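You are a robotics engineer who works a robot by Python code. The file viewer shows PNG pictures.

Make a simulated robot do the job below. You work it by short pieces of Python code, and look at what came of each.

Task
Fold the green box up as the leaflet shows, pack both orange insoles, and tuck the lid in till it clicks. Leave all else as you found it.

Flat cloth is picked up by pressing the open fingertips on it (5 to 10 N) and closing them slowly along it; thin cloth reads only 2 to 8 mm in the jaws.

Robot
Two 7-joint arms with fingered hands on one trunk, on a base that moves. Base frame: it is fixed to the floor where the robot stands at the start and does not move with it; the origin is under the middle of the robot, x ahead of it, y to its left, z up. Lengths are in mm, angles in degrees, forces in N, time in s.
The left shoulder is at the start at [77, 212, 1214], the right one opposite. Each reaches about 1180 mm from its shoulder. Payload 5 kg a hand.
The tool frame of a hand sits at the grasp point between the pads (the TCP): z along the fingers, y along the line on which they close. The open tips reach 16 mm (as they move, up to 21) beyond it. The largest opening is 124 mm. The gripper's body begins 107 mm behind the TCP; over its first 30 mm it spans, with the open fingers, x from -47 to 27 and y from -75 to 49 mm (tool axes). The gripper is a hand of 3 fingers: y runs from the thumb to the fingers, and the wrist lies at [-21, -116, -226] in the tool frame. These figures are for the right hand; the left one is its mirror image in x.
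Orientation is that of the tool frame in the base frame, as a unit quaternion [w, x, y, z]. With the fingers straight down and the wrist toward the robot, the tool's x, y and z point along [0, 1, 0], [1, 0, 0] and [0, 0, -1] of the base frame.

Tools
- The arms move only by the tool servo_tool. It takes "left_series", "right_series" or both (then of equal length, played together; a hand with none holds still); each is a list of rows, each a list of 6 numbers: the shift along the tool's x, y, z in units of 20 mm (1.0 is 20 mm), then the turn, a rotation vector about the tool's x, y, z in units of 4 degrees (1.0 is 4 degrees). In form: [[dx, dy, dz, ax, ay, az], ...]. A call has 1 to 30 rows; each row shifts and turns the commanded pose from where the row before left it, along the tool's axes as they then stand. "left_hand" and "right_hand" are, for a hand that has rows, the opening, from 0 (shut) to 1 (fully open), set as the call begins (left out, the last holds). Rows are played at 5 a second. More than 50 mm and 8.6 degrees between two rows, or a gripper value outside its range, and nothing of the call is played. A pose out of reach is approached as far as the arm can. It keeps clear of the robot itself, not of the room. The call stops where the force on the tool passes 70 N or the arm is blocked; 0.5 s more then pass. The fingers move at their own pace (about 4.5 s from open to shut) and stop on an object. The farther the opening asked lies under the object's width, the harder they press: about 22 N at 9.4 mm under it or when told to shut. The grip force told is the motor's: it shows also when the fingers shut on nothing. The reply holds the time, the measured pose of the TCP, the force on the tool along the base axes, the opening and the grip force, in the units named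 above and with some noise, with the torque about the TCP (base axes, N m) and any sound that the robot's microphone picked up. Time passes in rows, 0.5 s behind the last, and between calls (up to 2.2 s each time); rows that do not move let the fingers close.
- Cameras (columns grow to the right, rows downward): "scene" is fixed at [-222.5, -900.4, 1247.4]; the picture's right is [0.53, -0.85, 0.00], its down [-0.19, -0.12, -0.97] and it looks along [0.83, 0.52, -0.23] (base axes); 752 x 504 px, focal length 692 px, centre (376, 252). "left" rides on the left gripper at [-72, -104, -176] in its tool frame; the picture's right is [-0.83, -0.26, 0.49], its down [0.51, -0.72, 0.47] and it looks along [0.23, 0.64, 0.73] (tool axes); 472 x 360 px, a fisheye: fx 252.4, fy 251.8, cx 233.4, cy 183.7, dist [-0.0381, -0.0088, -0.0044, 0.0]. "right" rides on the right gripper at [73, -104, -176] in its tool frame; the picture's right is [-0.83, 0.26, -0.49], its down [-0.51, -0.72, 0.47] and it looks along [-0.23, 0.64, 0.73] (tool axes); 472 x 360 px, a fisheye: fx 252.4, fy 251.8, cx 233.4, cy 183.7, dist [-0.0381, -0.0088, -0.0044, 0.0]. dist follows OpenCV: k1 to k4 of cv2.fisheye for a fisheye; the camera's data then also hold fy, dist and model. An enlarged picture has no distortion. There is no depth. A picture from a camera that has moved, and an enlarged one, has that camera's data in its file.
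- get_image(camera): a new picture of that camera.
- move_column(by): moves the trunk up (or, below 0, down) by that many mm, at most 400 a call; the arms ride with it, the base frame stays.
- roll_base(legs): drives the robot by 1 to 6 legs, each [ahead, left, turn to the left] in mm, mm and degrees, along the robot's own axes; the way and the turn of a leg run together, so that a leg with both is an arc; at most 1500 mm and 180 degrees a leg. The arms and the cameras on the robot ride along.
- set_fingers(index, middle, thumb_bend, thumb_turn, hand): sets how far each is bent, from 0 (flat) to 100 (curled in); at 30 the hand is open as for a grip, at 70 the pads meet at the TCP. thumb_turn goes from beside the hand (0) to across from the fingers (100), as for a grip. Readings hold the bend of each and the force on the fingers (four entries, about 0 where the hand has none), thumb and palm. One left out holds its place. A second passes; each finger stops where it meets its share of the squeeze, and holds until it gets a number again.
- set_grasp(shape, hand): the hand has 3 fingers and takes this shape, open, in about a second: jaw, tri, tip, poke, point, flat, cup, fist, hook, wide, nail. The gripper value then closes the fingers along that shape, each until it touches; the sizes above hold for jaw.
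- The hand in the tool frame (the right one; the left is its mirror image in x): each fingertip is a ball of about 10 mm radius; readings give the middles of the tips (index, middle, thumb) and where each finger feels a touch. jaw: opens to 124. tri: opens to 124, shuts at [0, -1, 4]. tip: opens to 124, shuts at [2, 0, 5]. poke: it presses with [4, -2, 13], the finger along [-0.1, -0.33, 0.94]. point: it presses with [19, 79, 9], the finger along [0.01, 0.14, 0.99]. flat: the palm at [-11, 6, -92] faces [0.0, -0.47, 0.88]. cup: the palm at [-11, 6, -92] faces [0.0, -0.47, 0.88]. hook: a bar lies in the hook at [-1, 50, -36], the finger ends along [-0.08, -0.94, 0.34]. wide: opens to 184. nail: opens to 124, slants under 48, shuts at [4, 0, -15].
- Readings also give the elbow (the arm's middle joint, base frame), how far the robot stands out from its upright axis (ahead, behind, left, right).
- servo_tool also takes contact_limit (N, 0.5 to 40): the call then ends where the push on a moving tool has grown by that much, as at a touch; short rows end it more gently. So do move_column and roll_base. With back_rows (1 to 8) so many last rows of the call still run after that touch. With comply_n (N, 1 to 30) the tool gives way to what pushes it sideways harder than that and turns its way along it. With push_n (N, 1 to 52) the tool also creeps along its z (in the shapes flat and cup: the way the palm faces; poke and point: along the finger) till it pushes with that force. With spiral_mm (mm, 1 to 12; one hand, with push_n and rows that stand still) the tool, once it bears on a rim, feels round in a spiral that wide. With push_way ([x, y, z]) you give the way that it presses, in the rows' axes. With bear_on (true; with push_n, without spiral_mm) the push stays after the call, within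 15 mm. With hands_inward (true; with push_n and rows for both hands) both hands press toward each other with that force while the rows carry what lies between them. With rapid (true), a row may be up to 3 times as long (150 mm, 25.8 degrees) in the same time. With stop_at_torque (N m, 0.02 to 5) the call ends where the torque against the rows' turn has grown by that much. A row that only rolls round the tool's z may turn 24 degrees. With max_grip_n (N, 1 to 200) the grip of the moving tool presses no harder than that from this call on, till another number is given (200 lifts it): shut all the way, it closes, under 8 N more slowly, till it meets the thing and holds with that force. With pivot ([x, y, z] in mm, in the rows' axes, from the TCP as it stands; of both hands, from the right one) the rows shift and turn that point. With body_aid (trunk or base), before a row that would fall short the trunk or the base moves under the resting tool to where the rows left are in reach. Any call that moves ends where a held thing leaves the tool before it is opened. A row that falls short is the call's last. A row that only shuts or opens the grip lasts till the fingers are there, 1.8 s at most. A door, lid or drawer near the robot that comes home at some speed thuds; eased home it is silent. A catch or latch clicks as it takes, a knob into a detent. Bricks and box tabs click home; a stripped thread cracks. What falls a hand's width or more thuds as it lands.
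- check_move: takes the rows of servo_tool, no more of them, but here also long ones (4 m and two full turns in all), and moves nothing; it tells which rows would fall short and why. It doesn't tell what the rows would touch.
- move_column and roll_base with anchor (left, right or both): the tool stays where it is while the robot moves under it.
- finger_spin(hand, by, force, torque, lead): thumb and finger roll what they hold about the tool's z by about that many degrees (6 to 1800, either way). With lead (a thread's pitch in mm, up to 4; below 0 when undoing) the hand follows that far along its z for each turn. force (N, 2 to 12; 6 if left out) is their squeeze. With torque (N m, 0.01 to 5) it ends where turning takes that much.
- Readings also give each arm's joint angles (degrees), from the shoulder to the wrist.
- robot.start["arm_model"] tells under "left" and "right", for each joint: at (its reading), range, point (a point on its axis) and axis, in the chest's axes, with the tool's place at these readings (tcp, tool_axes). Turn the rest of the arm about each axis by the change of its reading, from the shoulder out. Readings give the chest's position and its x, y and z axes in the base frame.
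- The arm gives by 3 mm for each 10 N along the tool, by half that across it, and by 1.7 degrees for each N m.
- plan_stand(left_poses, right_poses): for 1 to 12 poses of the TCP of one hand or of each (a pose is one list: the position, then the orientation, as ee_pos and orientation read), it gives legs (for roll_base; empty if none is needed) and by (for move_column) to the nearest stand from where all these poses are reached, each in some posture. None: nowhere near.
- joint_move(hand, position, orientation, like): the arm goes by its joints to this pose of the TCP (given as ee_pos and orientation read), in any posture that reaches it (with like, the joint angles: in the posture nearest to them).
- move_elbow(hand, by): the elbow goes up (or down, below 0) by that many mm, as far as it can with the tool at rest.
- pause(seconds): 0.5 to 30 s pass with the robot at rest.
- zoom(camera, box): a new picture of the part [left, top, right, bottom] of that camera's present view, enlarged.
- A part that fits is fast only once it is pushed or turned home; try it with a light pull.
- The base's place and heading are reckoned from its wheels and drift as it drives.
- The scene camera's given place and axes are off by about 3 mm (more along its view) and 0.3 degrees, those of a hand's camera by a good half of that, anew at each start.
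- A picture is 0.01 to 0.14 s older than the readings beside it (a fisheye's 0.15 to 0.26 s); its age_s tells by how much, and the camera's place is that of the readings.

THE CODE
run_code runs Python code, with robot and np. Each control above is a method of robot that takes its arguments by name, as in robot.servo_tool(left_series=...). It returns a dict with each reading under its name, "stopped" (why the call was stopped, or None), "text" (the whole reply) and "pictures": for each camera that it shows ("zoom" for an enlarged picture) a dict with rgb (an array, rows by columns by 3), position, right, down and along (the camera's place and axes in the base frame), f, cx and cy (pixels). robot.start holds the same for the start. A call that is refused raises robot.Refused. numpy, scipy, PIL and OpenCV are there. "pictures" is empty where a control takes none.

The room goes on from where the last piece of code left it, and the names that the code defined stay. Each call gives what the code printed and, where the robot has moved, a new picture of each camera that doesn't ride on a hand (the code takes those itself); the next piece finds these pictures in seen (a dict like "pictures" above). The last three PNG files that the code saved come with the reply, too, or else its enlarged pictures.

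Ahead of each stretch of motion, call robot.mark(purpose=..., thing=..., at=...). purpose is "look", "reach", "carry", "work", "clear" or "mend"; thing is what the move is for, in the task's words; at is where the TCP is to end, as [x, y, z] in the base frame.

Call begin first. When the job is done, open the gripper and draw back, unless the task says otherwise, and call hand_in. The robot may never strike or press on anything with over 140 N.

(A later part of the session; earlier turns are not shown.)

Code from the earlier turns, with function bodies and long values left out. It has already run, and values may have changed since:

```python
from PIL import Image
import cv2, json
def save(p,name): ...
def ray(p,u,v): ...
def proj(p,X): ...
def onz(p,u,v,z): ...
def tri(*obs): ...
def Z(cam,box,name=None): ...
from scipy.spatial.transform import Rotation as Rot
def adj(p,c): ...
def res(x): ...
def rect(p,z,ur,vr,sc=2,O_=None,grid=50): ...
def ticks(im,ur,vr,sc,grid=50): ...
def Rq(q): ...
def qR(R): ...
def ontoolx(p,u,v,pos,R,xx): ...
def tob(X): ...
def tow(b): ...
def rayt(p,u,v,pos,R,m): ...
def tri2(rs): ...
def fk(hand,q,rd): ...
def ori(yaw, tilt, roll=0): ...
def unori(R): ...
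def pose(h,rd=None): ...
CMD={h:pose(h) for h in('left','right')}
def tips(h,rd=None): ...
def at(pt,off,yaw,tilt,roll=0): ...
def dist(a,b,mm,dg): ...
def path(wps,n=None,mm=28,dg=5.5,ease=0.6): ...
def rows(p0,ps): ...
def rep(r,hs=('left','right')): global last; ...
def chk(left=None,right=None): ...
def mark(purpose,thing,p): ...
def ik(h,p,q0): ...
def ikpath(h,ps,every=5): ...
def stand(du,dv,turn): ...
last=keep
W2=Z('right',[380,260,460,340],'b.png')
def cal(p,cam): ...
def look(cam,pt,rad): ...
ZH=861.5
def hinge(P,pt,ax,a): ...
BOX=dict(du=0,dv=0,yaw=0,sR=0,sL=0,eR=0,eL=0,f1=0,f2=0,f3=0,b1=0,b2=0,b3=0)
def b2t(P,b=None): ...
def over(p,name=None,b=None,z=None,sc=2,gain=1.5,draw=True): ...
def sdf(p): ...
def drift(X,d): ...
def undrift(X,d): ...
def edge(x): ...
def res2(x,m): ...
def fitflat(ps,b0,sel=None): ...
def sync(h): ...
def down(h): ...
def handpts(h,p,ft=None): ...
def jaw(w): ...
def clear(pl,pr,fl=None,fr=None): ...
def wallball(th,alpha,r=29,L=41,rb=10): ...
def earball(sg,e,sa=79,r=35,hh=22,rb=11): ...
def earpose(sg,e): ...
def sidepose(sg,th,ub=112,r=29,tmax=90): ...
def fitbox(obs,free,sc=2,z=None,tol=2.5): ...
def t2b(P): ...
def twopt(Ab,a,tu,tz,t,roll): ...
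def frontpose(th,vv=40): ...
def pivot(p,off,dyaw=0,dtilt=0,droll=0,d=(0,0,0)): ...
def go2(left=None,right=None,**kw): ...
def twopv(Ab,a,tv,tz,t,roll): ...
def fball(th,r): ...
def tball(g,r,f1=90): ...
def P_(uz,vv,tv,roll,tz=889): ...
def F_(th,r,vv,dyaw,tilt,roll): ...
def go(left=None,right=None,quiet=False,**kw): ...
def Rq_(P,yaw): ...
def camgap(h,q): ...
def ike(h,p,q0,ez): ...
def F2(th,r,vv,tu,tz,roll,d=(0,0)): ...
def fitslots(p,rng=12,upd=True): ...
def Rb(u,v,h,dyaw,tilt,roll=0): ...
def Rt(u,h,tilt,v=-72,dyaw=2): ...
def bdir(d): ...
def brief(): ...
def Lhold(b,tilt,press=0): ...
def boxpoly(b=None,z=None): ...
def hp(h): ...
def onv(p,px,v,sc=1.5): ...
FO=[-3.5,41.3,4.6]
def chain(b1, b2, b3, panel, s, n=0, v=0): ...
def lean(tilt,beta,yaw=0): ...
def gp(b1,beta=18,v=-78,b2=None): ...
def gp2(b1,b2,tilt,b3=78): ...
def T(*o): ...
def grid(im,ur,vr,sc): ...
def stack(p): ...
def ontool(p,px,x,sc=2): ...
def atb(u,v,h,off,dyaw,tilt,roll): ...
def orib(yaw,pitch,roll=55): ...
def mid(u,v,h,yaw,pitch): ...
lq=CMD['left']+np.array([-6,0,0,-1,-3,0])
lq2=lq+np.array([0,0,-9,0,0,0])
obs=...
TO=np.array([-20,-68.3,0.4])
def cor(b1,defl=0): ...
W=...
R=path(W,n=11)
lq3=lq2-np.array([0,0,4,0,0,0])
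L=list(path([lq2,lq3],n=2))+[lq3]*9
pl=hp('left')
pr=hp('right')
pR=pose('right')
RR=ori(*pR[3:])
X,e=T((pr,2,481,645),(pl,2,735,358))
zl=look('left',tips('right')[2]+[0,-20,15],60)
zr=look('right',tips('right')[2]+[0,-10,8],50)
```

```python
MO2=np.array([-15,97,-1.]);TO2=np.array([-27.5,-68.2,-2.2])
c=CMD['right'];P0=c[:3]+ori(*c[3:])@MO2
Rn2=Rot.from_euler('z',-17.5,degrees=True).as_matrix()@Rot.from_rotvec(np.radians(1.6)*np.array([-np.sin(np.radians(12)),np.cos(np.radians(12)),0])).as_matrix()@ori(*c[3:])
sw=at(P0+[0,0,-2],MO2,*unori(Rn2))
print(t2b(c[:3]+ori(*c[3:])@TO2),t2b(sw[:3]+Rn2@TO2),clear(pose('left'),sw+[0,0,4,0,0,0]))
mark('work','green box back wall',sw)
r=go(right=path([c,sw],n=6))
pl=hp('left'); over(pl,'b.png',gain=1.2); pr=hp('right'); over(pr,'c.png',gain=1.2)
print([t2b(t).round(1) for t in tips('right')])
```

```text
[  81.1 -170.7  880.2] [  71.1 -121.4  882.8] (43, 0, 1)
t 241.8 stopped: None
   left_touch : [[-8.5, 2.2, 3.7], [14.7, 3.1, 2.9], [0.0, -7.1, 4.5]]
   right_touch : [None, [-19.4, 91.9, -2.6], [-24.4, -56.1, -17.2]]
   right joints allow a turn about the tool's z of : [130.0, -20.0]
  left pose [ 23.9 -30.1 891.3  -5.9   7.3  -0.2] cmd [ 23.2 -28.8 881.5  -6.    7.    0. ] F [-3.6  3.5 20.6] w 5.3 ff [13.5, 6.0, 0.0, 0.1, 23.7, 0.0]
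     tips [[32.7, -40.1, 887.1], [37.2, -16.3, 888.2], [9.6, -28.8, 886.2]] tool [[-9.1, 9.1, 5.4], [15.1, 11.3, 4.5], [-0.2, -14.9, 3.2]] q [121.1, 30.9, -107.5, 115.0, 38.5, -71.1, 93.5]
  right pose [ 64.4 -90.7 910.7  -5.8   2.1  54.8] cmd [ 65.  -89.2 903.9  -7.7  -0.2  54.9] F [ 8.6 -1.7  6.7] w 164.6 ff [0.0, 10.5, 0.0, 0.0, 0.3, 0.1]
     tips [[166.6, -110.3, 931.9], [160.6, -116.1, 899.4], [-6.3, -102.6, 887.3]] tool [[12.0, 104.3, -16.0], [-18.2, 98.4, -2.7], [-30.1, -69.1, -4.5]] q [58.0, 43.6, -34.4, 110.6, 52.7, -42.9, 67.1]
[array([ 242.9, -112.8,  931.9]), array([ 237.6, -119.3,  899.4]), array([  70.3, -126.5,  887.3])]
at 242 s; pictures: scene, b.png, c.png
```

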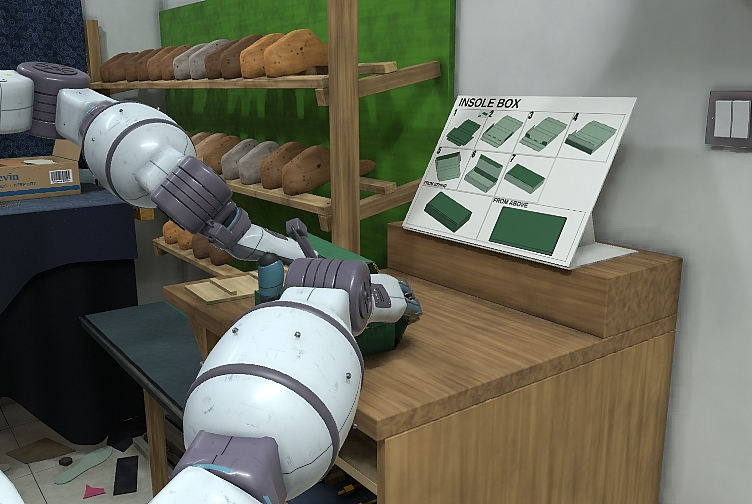

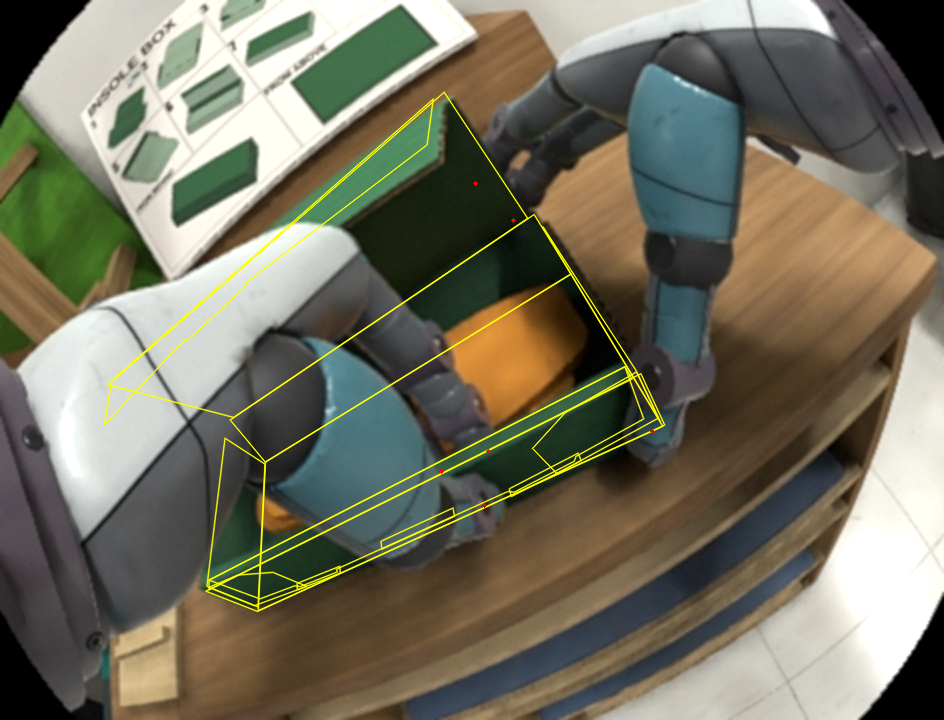

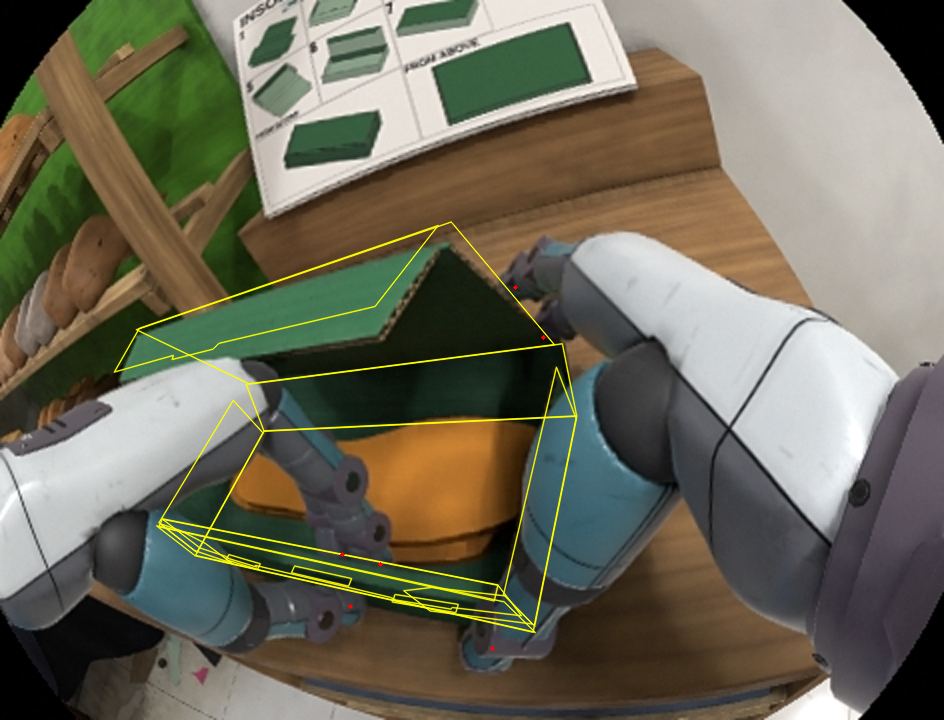

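```python
sw2=pivot(CMD['right'],[-19,95,-2],dyaw=-4,d=(0,2,0))
r=go(right=path([CMD['right'],sw2],n=2),quiet=True)
print([t2b(t).round(1) for t in tips('right')])
lu=np.array([20,-29,891.5,-6,7,0.])
mark('clear','green box front wall',lu)
r=go(left=list(path([CMD['left'],lu],n=3)),lh=30/124)
pl=hp('left'); over(pl,'b.png',gain=1.2); pr=hp('right'); over(pr,'c.png',gain=1.2)
print([t2b(t).round(1) for t in tips('right')])
```

```text
t 242.6 stopped: None
   left_touch : [[-9.3, 2.1, 4.0], [14.3, 3.0, 2.0], [-0.6, -7.1, 3.8]]
   right_touch : [None, [-16.5, 92.0, -2.3], [-25.3, -54.0, -26.0]]
   right joints allow a turn about the tool's z of : [120.0, -30.0]
[array([ 243. , -115.2,  929.6]), array([ 238.4, -118.2,  899.6]), array([  65.4, -116.1,  886.5])]
t 243.7 stopped: None
   right_touch : [None, [-17.8, 91.4, -6.7], [-26.8, -55.9, -28.5]]
   left joints allow a turn about the tool's z of : [60.0, -70.0]
  left pose [ 21.3 -28.8 891.4  -6.1   7.1  -0. ] cmd [ 20.  -29.  891.5  -6.    7.    0. ] F [-0.3 -0.4 -0.2] w 18.7 ff [0.0, 0.0, 0.1, 0.0, 0.0, 0.0]
     tips [[38.8, -39.4, 888.6], [41.6, -15.4, 888.9], [0.0, -26.0, 885.2]] tool [[-8.7, 18.0, 5.1], [15.5, 18.3, 4.8], [0.6, -22.1, 3.5]] q [121.3, 30.9, -108.0, 115.4, 38.5, -71.3, 94.0]
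  right pose [ 66.7 -82.8 909.  -11.1   0.7  54.8] cmd [ 67.  -80.8 903.9 -11.7  -0.2  54.9] F [1.8 0.3 6.5] w 171.9 ff [0.0, 6.3, 0.0, 0.0, 4.3, 0.1]
     tips [[167.4, -109.9, 928.8], [160.7, -113.0, 896.6], [-12.9, -91.7, 884.2]] tool [[12.0, 104.3, -16.0], [-16.8, 98.1, -1.1], [-34.1, -76.3, -6.3]] q [56.7, 41.7, -33.8, 112.6, 44.4, -45.6, 74.7]
[array([ 243.6, -112.4,  928.8]), array([ 237.3, -116.3,  896.6]), array([  62.4, -116.4,  884.2])]
at 244 s; pictures: scene, b.png, c.png
```

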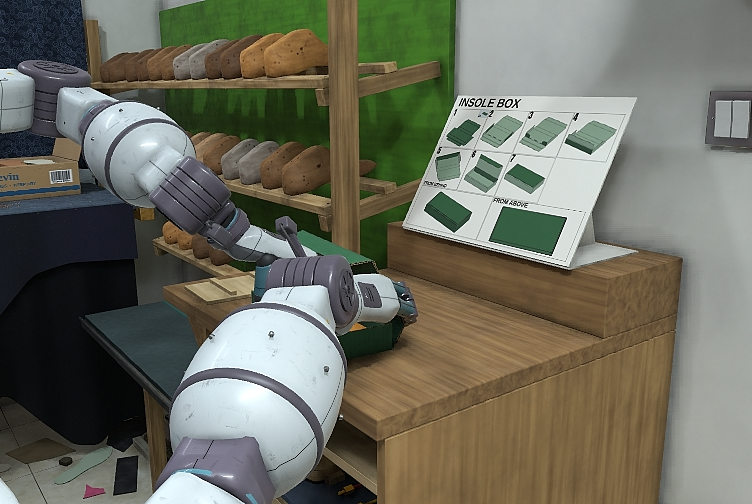

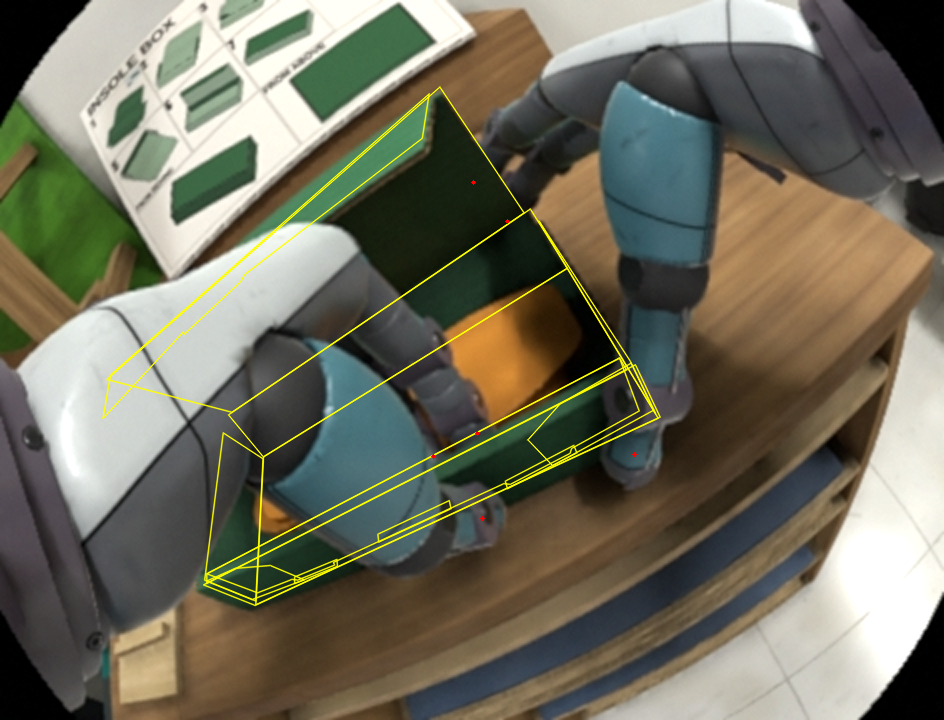

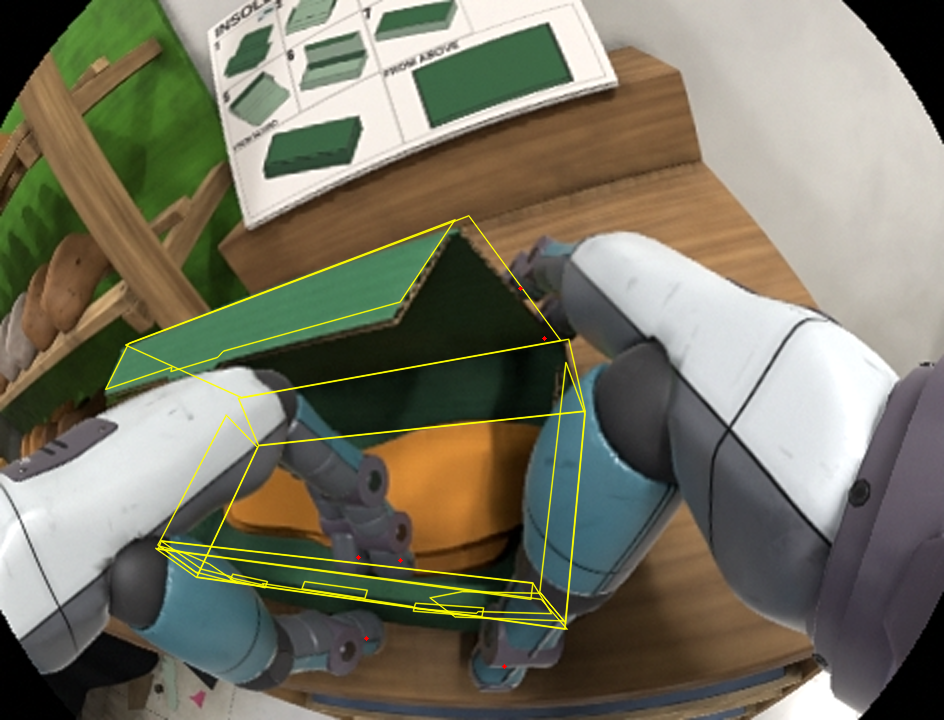

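```python
BOX.update(du=-66,dv=15)
lt=Rb(165,-15,170,0,0)
L=path([CMD['left'],Rb(86,-44,66,0,7),Rb(48,-35,110,0,5),Rb(55,-25,165,0,3),Rb(110,-18,183,0,1),lt],n=15)
def lidpts(b=None):
    b=b or BOX
    return np.array([chain(b['b1'],b['b2'],b['b3'],n,s,0,v) for n,ss in(('lid',np.arange(0,114,6)),('tuck',np.arange(0,44,6))) for s in ss for v in np.arange(-80,40,6)])
E=lidpts()
def gap(p,w,E):
    A,ra_=handpts('left',p,jaw(w));return int((np.linalg.norm(A[:,None]-E[None],axis=2)-ra_[:,None]).min())
print([gap(p,min(75,30+5.5*(i+2)),E) for i,p in enumerate(L)],[clear(p,pose('right'),fl=jaw(60))[0] for p in L])
```

```text
[10, 6, 2, 3, 15, 23, 21, 29, 31, 28, 28, 25, 22, 24, 24] [40, 44, 50, 55, 55, 64, 84, 103, 112, 123, 127, 128, 128, 123, 119]
at 244 s; pictures: none, as the robot has not moved
```

```python
L=path([CMD['left'],Rb(80,-46,68,0,13),Rb(46,-35,112,0,10),Rb(55,-25,165,0,5),Rb(110,-18,183,0,1),lt],n=15)
print([gap(p,min(75,30+5.5*(i+2)),E) for i,p in enumerate(L)],[clear(p,pose('right'),fl=jaw(60))[0] for p in L])
mark('reach','green box lid',lt)
r=go(left=L,lh=76/124)
pl=hp('left'); over(pl,'b.png',gain=1.2); pr=hp('right'); over(pr,'c.png',gain=1.4)
print([t2b(t).round(1) for t in tips('right')])
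```

```text
[14, 13, 9, 9, 22, 27, 25, 32, 31, 28, 28, 25, 22, 24, 24] [40, 44, 50, 52, 55, 66, 86, 104, 113, 124, 127, 128, 128, 123, 119]
t 247.3 stopped: None
   right_touch : [None, [-18.5, 87.8, -6.1], [-29.4, -59.0, -30.5]]
   left joints allow a turn about the tool's z of : [210.0, -130.0]
  left pose [  97.7   -3.3 1029.2   -7.1   -0.2    0.1] cmd [  97.    -1.7 1031.5   -7.    -0.     0. ] F [-1.4 -0.3  0.4] w 74.9 ff [0.0, 0.0, 0.0, 0.0, 0.0, 0.0]
     tips [[144.4, -18.6, 1024.3], [147.1, 8.0, 1023.6], [49.4, 2.5, 1024.6]] tool [[-9.5, 48.2, 4.7], [17.3, 47.6, 5.5], [-0.3, -48.7, 4.8]] q [130.8, 31.8, -101.1, 102.7, 63.9, -68.7, 71.8]
  right pose [ 66.9 -83.2 909.2 -10.9   0.7  54.5] cmd [ 67.  -80.8 903.9 -11.7  -0.2  54.9] F [ 3.2 -0.1  7.6] w 174.4 ff [0.0, 7.3, 0.0, 0.0, 5.1, 0.0]
     tips [[167.8, -109.9, 929.0], [157.2, -112.1, 896.0], [-14.0, -95.5, 885.1]] tool [[12.0, 104.3, -16.0], [-17.3, 94.1, -0.4], [-35.5, -77.1, -9.2]] q [56.7, 41.8, -33.9, 112.4, 44.7, -45.6, 74.4]
[array([ 248.5, -113.6,  929. ]), array([ 238.2, -117.2,  896. ]), array([  66.2, -121.6,  885.1])]
at 247 s; pictures: scene, b.png, c.png
```

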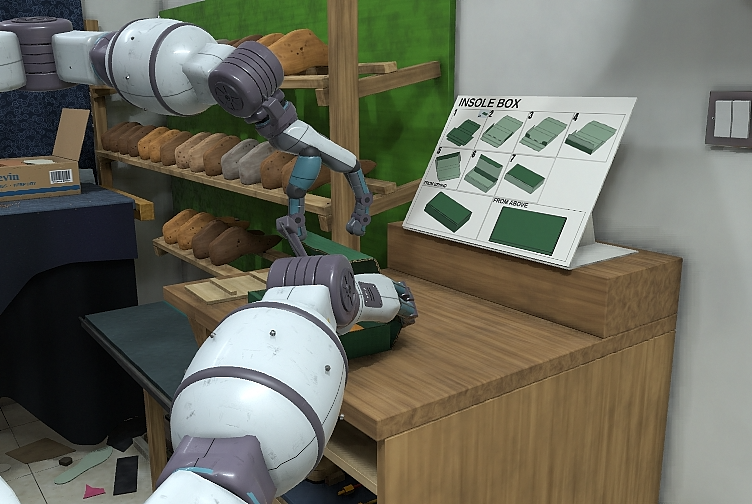

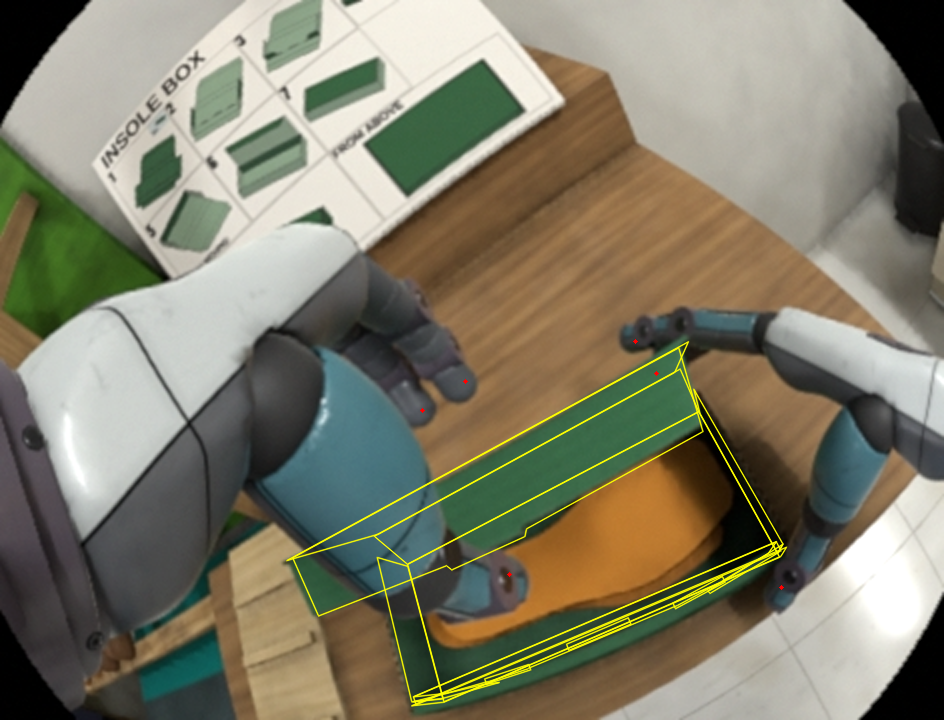

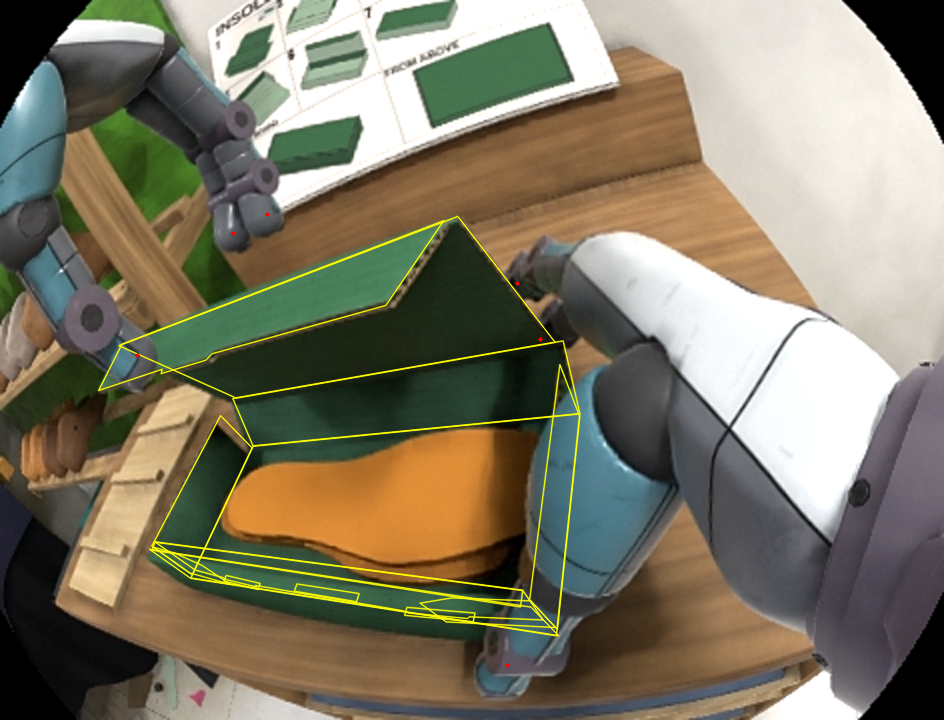

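```python
def over(p,name=None,b=None,z=None,sc=2,gain=1.5,draw=True,only=None):
    im=cv2.resize(np.clip(np.asarray(p['rgb'])*gain,0,255).astype(np.uint8),None,fx=sc,fy=sc,interpolation=cv2.INTER_CUBIC)
    if draw:
        for k_,Q in boxpoly(b,z).items():
            if k_ not in (only or('front','top','sideL','sideR','back','lid','tuck')): continue
            Q=np.vstack([np.linspace(a,c,8) for a,c in zip(Q,np.roll(Q,-1,0))])
            cv2.polylines(im,[(((proj(p,tow(Q))+.5)*sc-.5)*16).astype(np.int32)],True,(255,255,0),1,cv2.LINE_AA,4)
        for h in('left','right'):
            for t in tips(h):
                X=tow(t)
                if (X-p['position'])@p['along']>10:
                    c=(proj(p,X)[0]+.5)*sc;cv2.circle(im,(int(c[0]),int(c[1])),2,(255,0,0),-1)
    if name: Image.fromarray(im).save(name)
    return im
obs=[(pl,(411,711),'front',1),(pl,(288,558),'lid',1),(pl,(317,616),'tuck',1),(pl,(688,343),'lid',2),(pl,(699,411),'tuck',6),(pr,(459,218),'lid',2),(pr,(391,307),'tuck',6),(pr,(214,357),'tuck',4),(pr,(218,415),'sideL',2),(pr,(149,551),'front',1)]
fitbox(obs,['du','dv','yaw','b1','b2','b3'],tol=5)
FO=np.array([3,24.5,5.])
def lidp(b1,al,s=90,rel=43,n=11.5,v=-5): return at(chain(b1,al-b1,0,'lid',s,n,v),FO,BOX['yaw'],al-180+rel,0)
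a0=lidp(66,114,n=16,rel=47)
W=[CMD['left'],a0+[3,0,20,0,3,0],a0]
W2=[a0,lidp(67,125),lidp(69,138),lidp(71,151)]
print(np.round(W+W2),[clear(p,pose('right'),fl=jaw(30)) for p in W2+[lidp(73,163),lidp(90,180,rel=25)]])
chk(left=list(path(W,n=9))+list(path(W2,n=9)))
```

```text
{'du': -67.0, 'dv': 14.8, 'yaw': -6.4, 'b1': 58.8, 'b2': 56.2, 'b3': 67.7} res mm [ 1.  -2.   0.8  0.5  1.1 -1.4 -1.7 -2.   0.   5.4  1.2 -0.1  0.2 -2.1 -1.4 -0.2  0.   1.3 -0.6  0.2]
Traceback (most recent call last):
  File "code144", line 16, in <module>
    fitbox(obs,['du','dv','yaw','b1','b2','b3'],tol=5)
    ~~~~~~^^^^^^^^^^^^^^^^^^^^^^^^^^^^^^^^^^^^^^^^^^^^
  File "code47", line 7, in fitbox
    assert np.abs(s.fun).max()<tol
           ^^^^^^^^^^^^^^^^^^^^^^^
AssertionError
at 247 s; pictures: none, as the robot has not moved
```

```python
zl=look('left',b2t([170,-100,930]),70); over(zl,'b.png',sc=2,gain=2.0)
zr=look('right',b2t([200,-90,940]),70); over(zr,'c.png',sc=2,gain=2.0)
zr2=look('right',b2t([180,120,930]),110); over(zr2,'a.png',sc=2,gain=2.0)
```

```text
at 247 s; pictures: b.png, c.png, a.png
```

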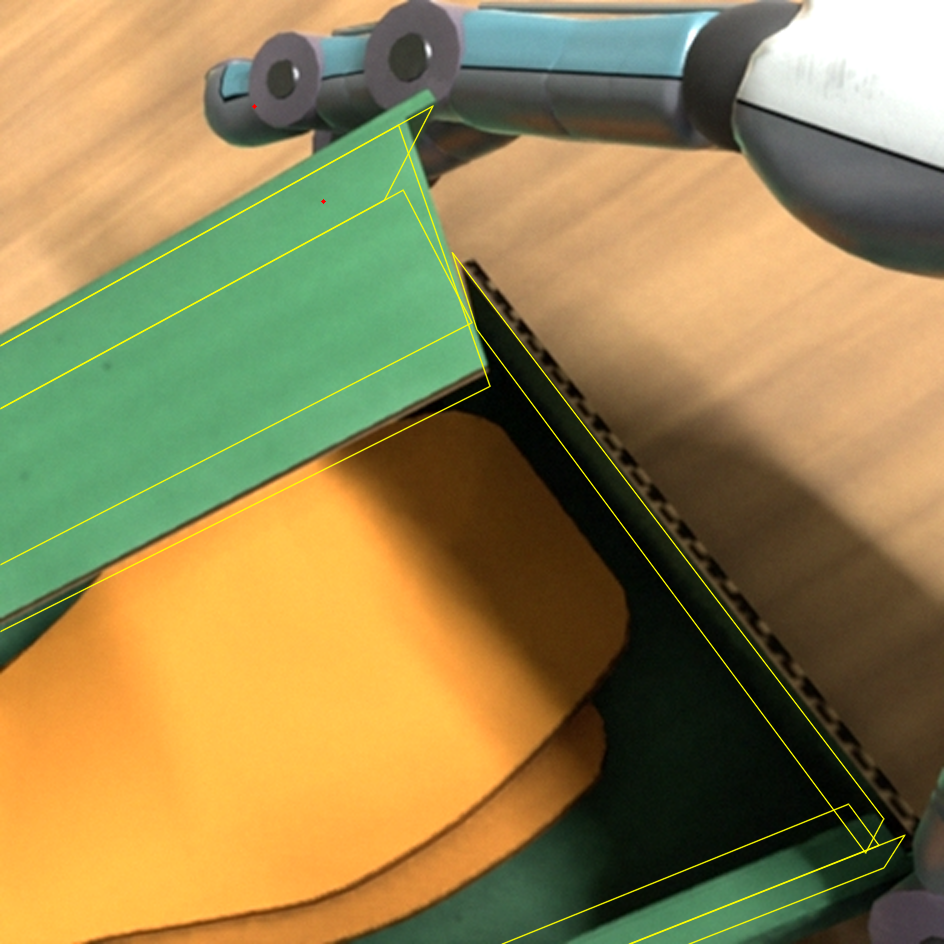

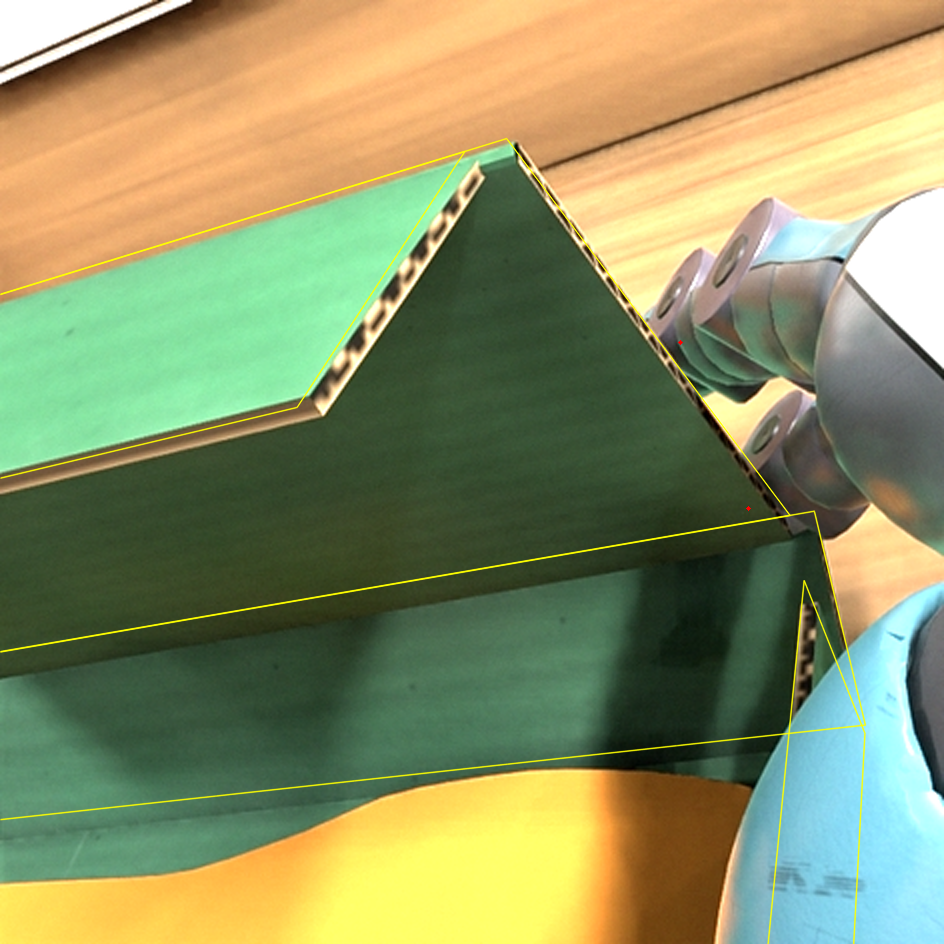

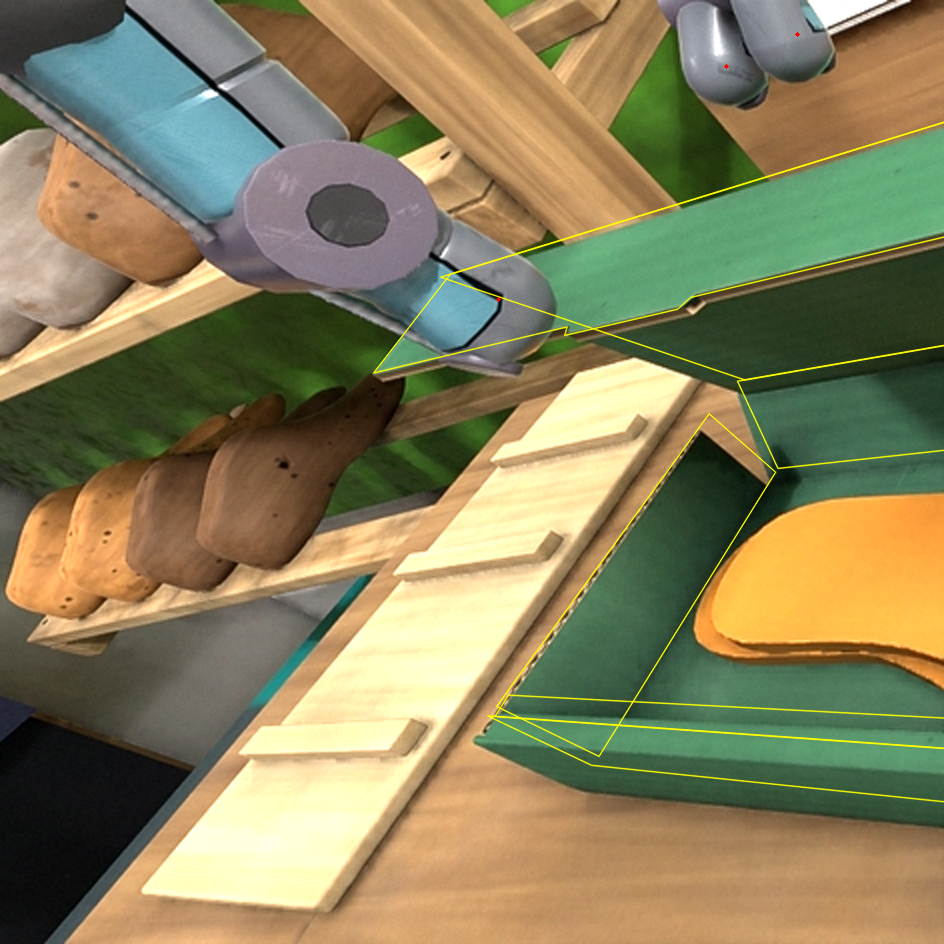

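```python
obs=[(zl,(431,95),'lid',2),(zl,(487,371),'tuck',6),(zl,(472,262),'sideR',2),(zr,(517,150),'lid',2),(zr,(317,407),'tuck',6),(zr,(817,527),'back',2),(zr,(811,604),'sideR',2),(zr2,(701,433),'sideL',2),(zr2,(478,738),'front',1),(zr2,(583,789),'front',0),(zr2,(380,377),'tuck',1),(zr2,(741,395),'back',1)]
fitbox(obs,['du','dv','yaw','b1','b2','b3'],tol=5)
FO=np.array([3,24.5,5.])
def lidp(b1,al,s=90,rel=43,n=11.5,v=-5): return at(chain(b1,al-b1,0,'lid',s,n,v),FO,BOX['yaw'],al-180+rel,0)
b1=BOX['b1'];al=b1+BOX['b2']
a0=lidp(b1,al,n=16,rel=47)
W=[CMD['left'],a0+[3,0,20,0,3,0],a0]
W2=[a0,lidp(b1+1,123),lidp(b1+3,136),lidp(b1+5,149)]
print(np.round(W+W2),[clear(p,pose('right'),fl=jaw(30)) for p in W2+[lidp(73,163),lidp(90,180,rel=25)]])
chk(left=list(path(W,n=9))+list(path(W2,n=9)))
print([t2b(t).round(1) for t in tips('right')])
```

```text
{'du': -72.7, 'dv': 14.1, 'yaw': -6.4, 'b1': 58.4, 'b2': 54.7, 'b3': 72.0} res mm [ 0.5  0.4  1.   0.3 -0.4  1.1  0.9 -1.3  0.6 -0.3  0.9 -1.2 -0.6 -0.6 -0.8 -2.2 -1.7  1.  -1.1  0.1 -0.1 -0.2 -1.  -2.6]
[[  97.   -2. 1032.   -7.   -0.    0.]
 [ 121.    2. 1020.   -6.  -17.    0.]
 [ 118.    2. 1000.   -6.  -20.    0.]
 [ 118.    2. 1000.   -6.  -20.    0.]
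 [  97.    4.  991.   -6.  -14.    0.]
 [  77.    6.  975.   -6.   -1.    0.]
 [  61.    8.  956.   -6.   12.    0.]] [(100, 4, 4), (104, 4, 4), (96, 13, 13), (79, 13, 13), (78, 1, 1), (78, 1, 1)]
every row is in reach
left fingertips at the last pose, as now bent (base frame): [[648.0, -277.0, 960.0], [659.0, -255.0, 960.0], [567.0, -225.0, 941.0]]
[array([ 253.8, -113. ,  929. ]), array([ 243.5, -116.4,  896. ]), array([  71.5, -119.2,  885.1])]
at 247 s; pictures: scene
```

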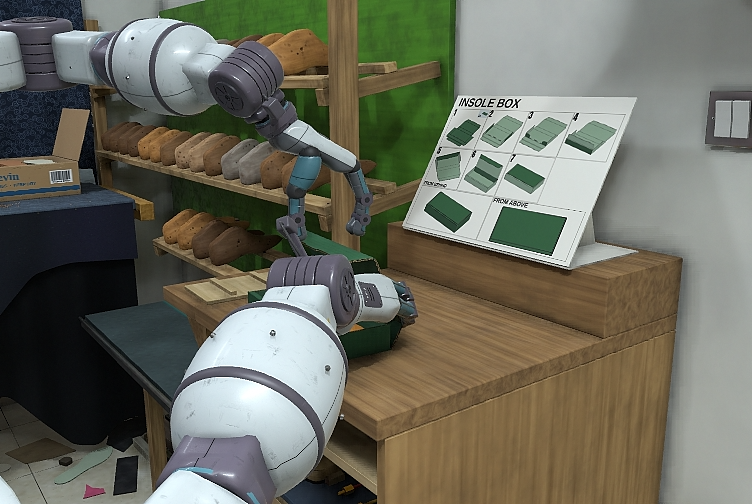

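```python
mark('work','green box lid',W2[-1])
r=go2(left=list(path(W,n=7))+list(path(W2,n=9)),right=[CMD['right']]*16,lh=31/124)
BOX.update(b1=b1+5,b2=149-b1-5,b3=85)
pl=hp('left'); over(pl,'b.png',gain=1.4); pr=hp('right'); over(pr,'c.png',gain=1.6)
zr=look('right',b2t([150,-100,920]),85); over(zr,'a.png',sc=2,gain=1.8)
print([t2b(t).round(1) for t in tips('right')],[t2b(t).round(1) for t in tips('left')])
```

```text
t 250.9 stopped: None
   left_touch : [None, [19.3, 22.2, 14.3], None]
   right_touch : [None, [-19.0, 85.7, -4.4], [-29.2, -59.1, -29.9]]
   left joints allow a turn about the tool's z of : [50.0, -100.0]
   right joints allow a turn about the tool's z of : [120.0, -30.0]
t 250.9 stopped: None
   left_touch : [None, [19.3, 22.2, 14.3], None]
   right_touch : [None, [-19.0, 85.7, -4.4], [-29.2, -59.1, -29.9]]
   left joints allow a turn about the tool's z of : [50.0, -100.0]
   right joints allow a turn about the tool's z of : [120.0, -30.0]
  left pose [ 62.1   9.3 956.2  -6.7  12.2  -0. ] cmd [ 60.6   8.  956.   -6.4  12.    0. ] F [ 0.4 -0.5  1.1] w 31.1 ff [0.0, 1.1, 0.0, 0.1, 0.0, 0.0]
     tips [[87.2, -1.7, 956.7], [89.6, 22.1, 956.7], [37.7, 11.8, 947.0]] tool [[-7.9, 25.7, 5.0], [16.0, 25.3, 5.0], [-0.3, -25.9, 3.8]] q [125.6, 36.0, -106.3, 115.7, 38.5, -68.4, 89.3]
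  right pose [ 66.7 -83.3 909.1 -11.    0.7  54.6] cmd [ 67.  -80.8 903.9 -11.7  -0.2  54.9] F [ 2.  -0.8  6.1] w 174.5 ff [0.1, 6.4, 0.1, 0.0, 5.1, 0.0]
     tips [[167.6, -110.2, 928.9], [155.7, -112.3, 894.5], [-14.2, -95.3, 884.9]] tool [[12.0, 104.3, -16.0], [-18.6, 92.9, 0.2], [-35.5, -77.1, -9.2]] q [56.9, 41.8, -33.8, 112.6, 44.7, -45.8, 74.6]
[array([ 253.6, -113.4,  928.9]), array([ 242.1, -116.9,  894.5]), array([  71.3, -119. ,  884.9])] [array([161.6, -14.6, 956.7]), array([161.3,   9.3, 956.7]), array([110.9,  -6.7, 947. ])]
at 251 s; pictures: scene, b.png, c.png, a.png
```

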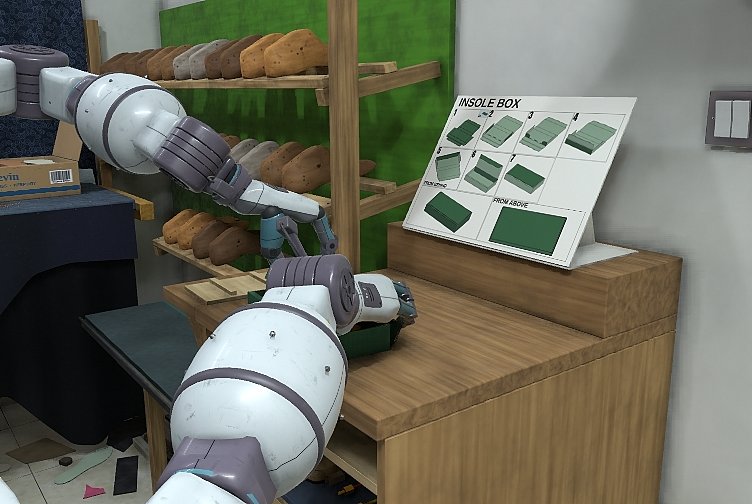

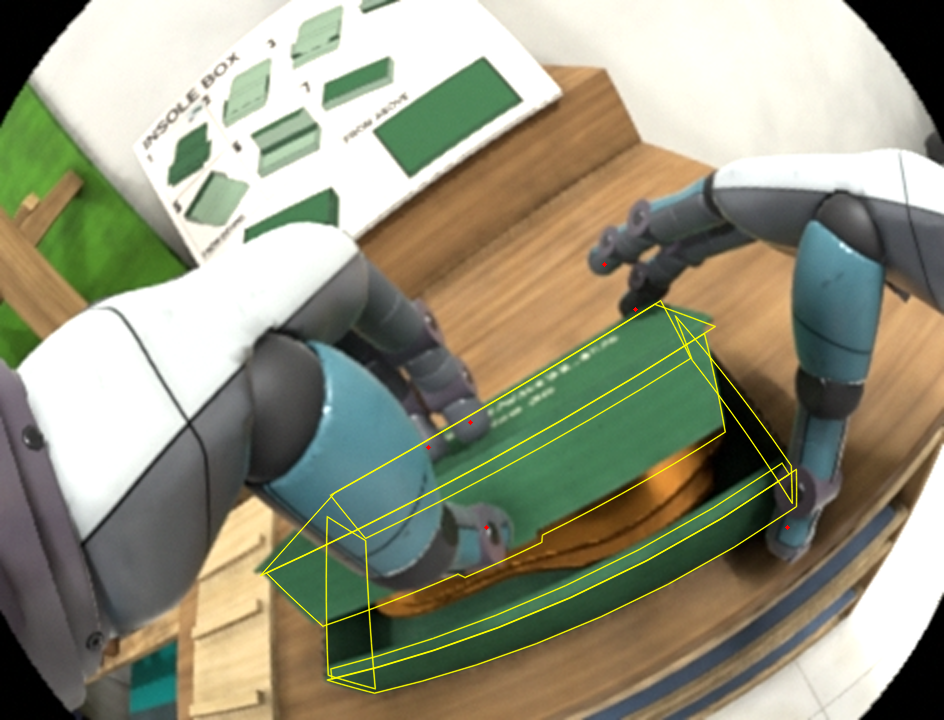

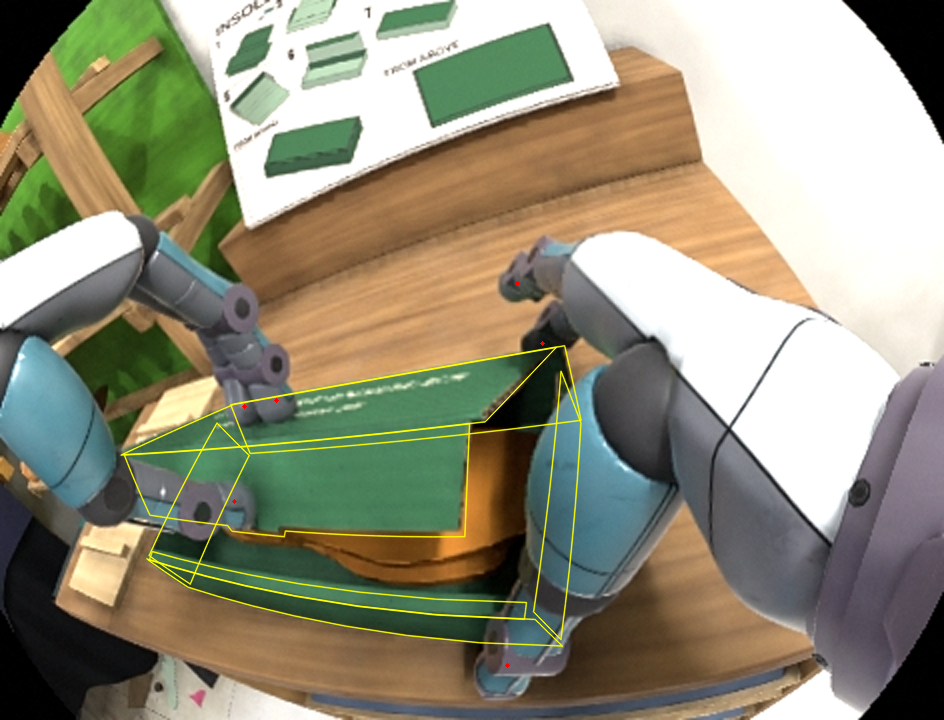

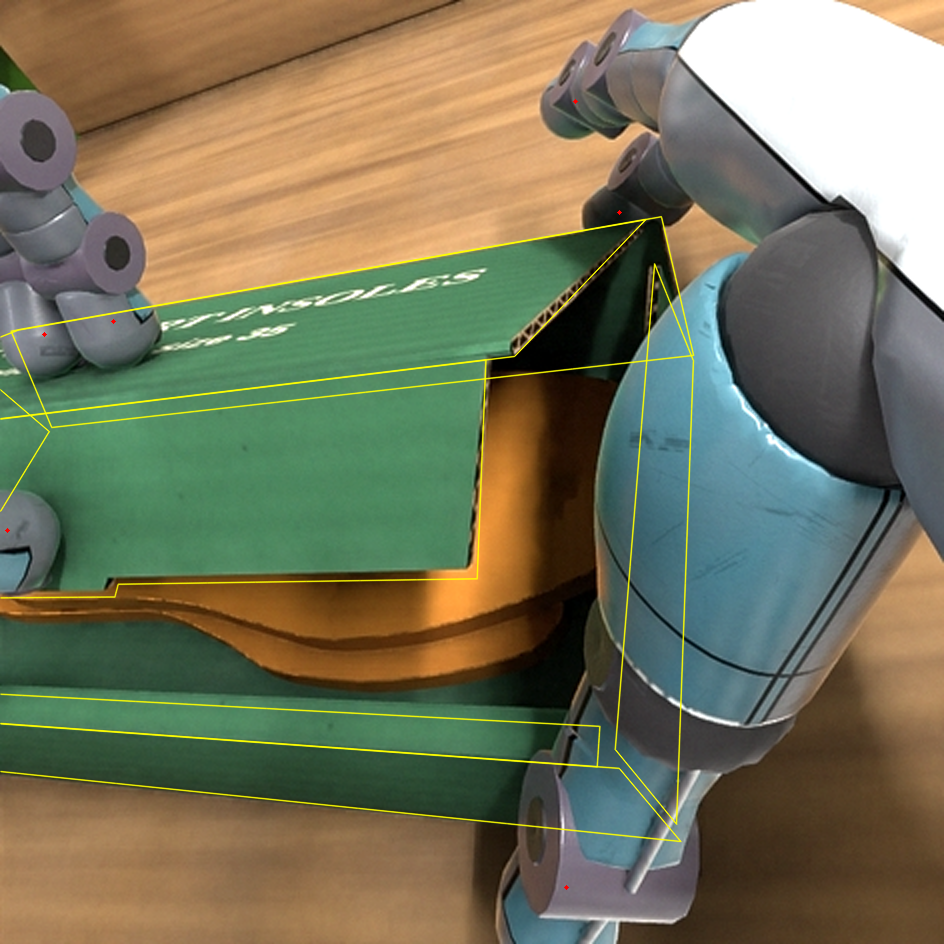

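```python
zl=look('left',b2t([115,-90,925]),55); over(zl,'b.png',sc=2,gain=1.8,draw=False)
ps=look('scene',b2t([130,110,920]),60); over(ps,'a.png',sc=1.5,gain=1.8)
for a,b in(((722,424),(470,568)),((714,321),(513,349)),((541,531),(110,583))):
    X,e=T((pl,2,*a),(zr,2,*b));print(t2b(X).round(1)-[0,0,ZH],e)
obs=[(pl,(722,424),'tuck',6),(pl,(714,321),'lid',2),(pl,(255,571),'lid',1),(pl,(321,625),'tuck',1),(pl,(325,683),'front',1),(pl,(373,692),'front',0),(zr,(470,568),'tuck',6),(zr,(513,349),'lid',2),(zr,(660,220),'back',2),(zr,(655,268),'sideR',2),(pr,(149,552),'front',1)]
fitbox(obs,['du','dv','yaw','b1','b2','b3'],tol=5)
for al in(155,160,163,166,170): print(al,[t2b(chain(b,al-b,BOX['b3'],'tuck',43.5,1.5)).round(1)[[0,2]]-[0,ZH] for b in(BOX['b1'],BOX['b1']+2)])
```

```text
[ 109.8 -111.1   68.2] [0.6, 0.6]
[ 133.1 -128.    99. ] [0.3, 0.3]
[108.1 -23.4  67.8] [0.6, 0.6]
{'du': -72.9, 'dv': 14.0, 'yaw': -6.7, 'b1': 65.1, 'b2': 82.5, 'b3': 87.9} res mm [ 0.4  1.3 -0.1  0.1  0.4  0.4 -0.9 -1.5  0.6 -2.1  0.2 -0.1  0.4  0.3 -0.9 -0.3  0.3 -0.4 -0.  -0.9 -1.5  3. ]
155 [array([105.1,  48.9]), array([103.7,  49.5])]
160 [array([104.7,  38.1]), array([103.3,  38.7])]
163 [array([104.9,  31.6]), array([103.5,  32.2])]
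166 [array([105.5,  25.1]), array([104.1,  25.7])]
170 [array([106.7,  16.5]), array([105.4,  17.1])]
at 251 s; pictures: b.png, a.png
```

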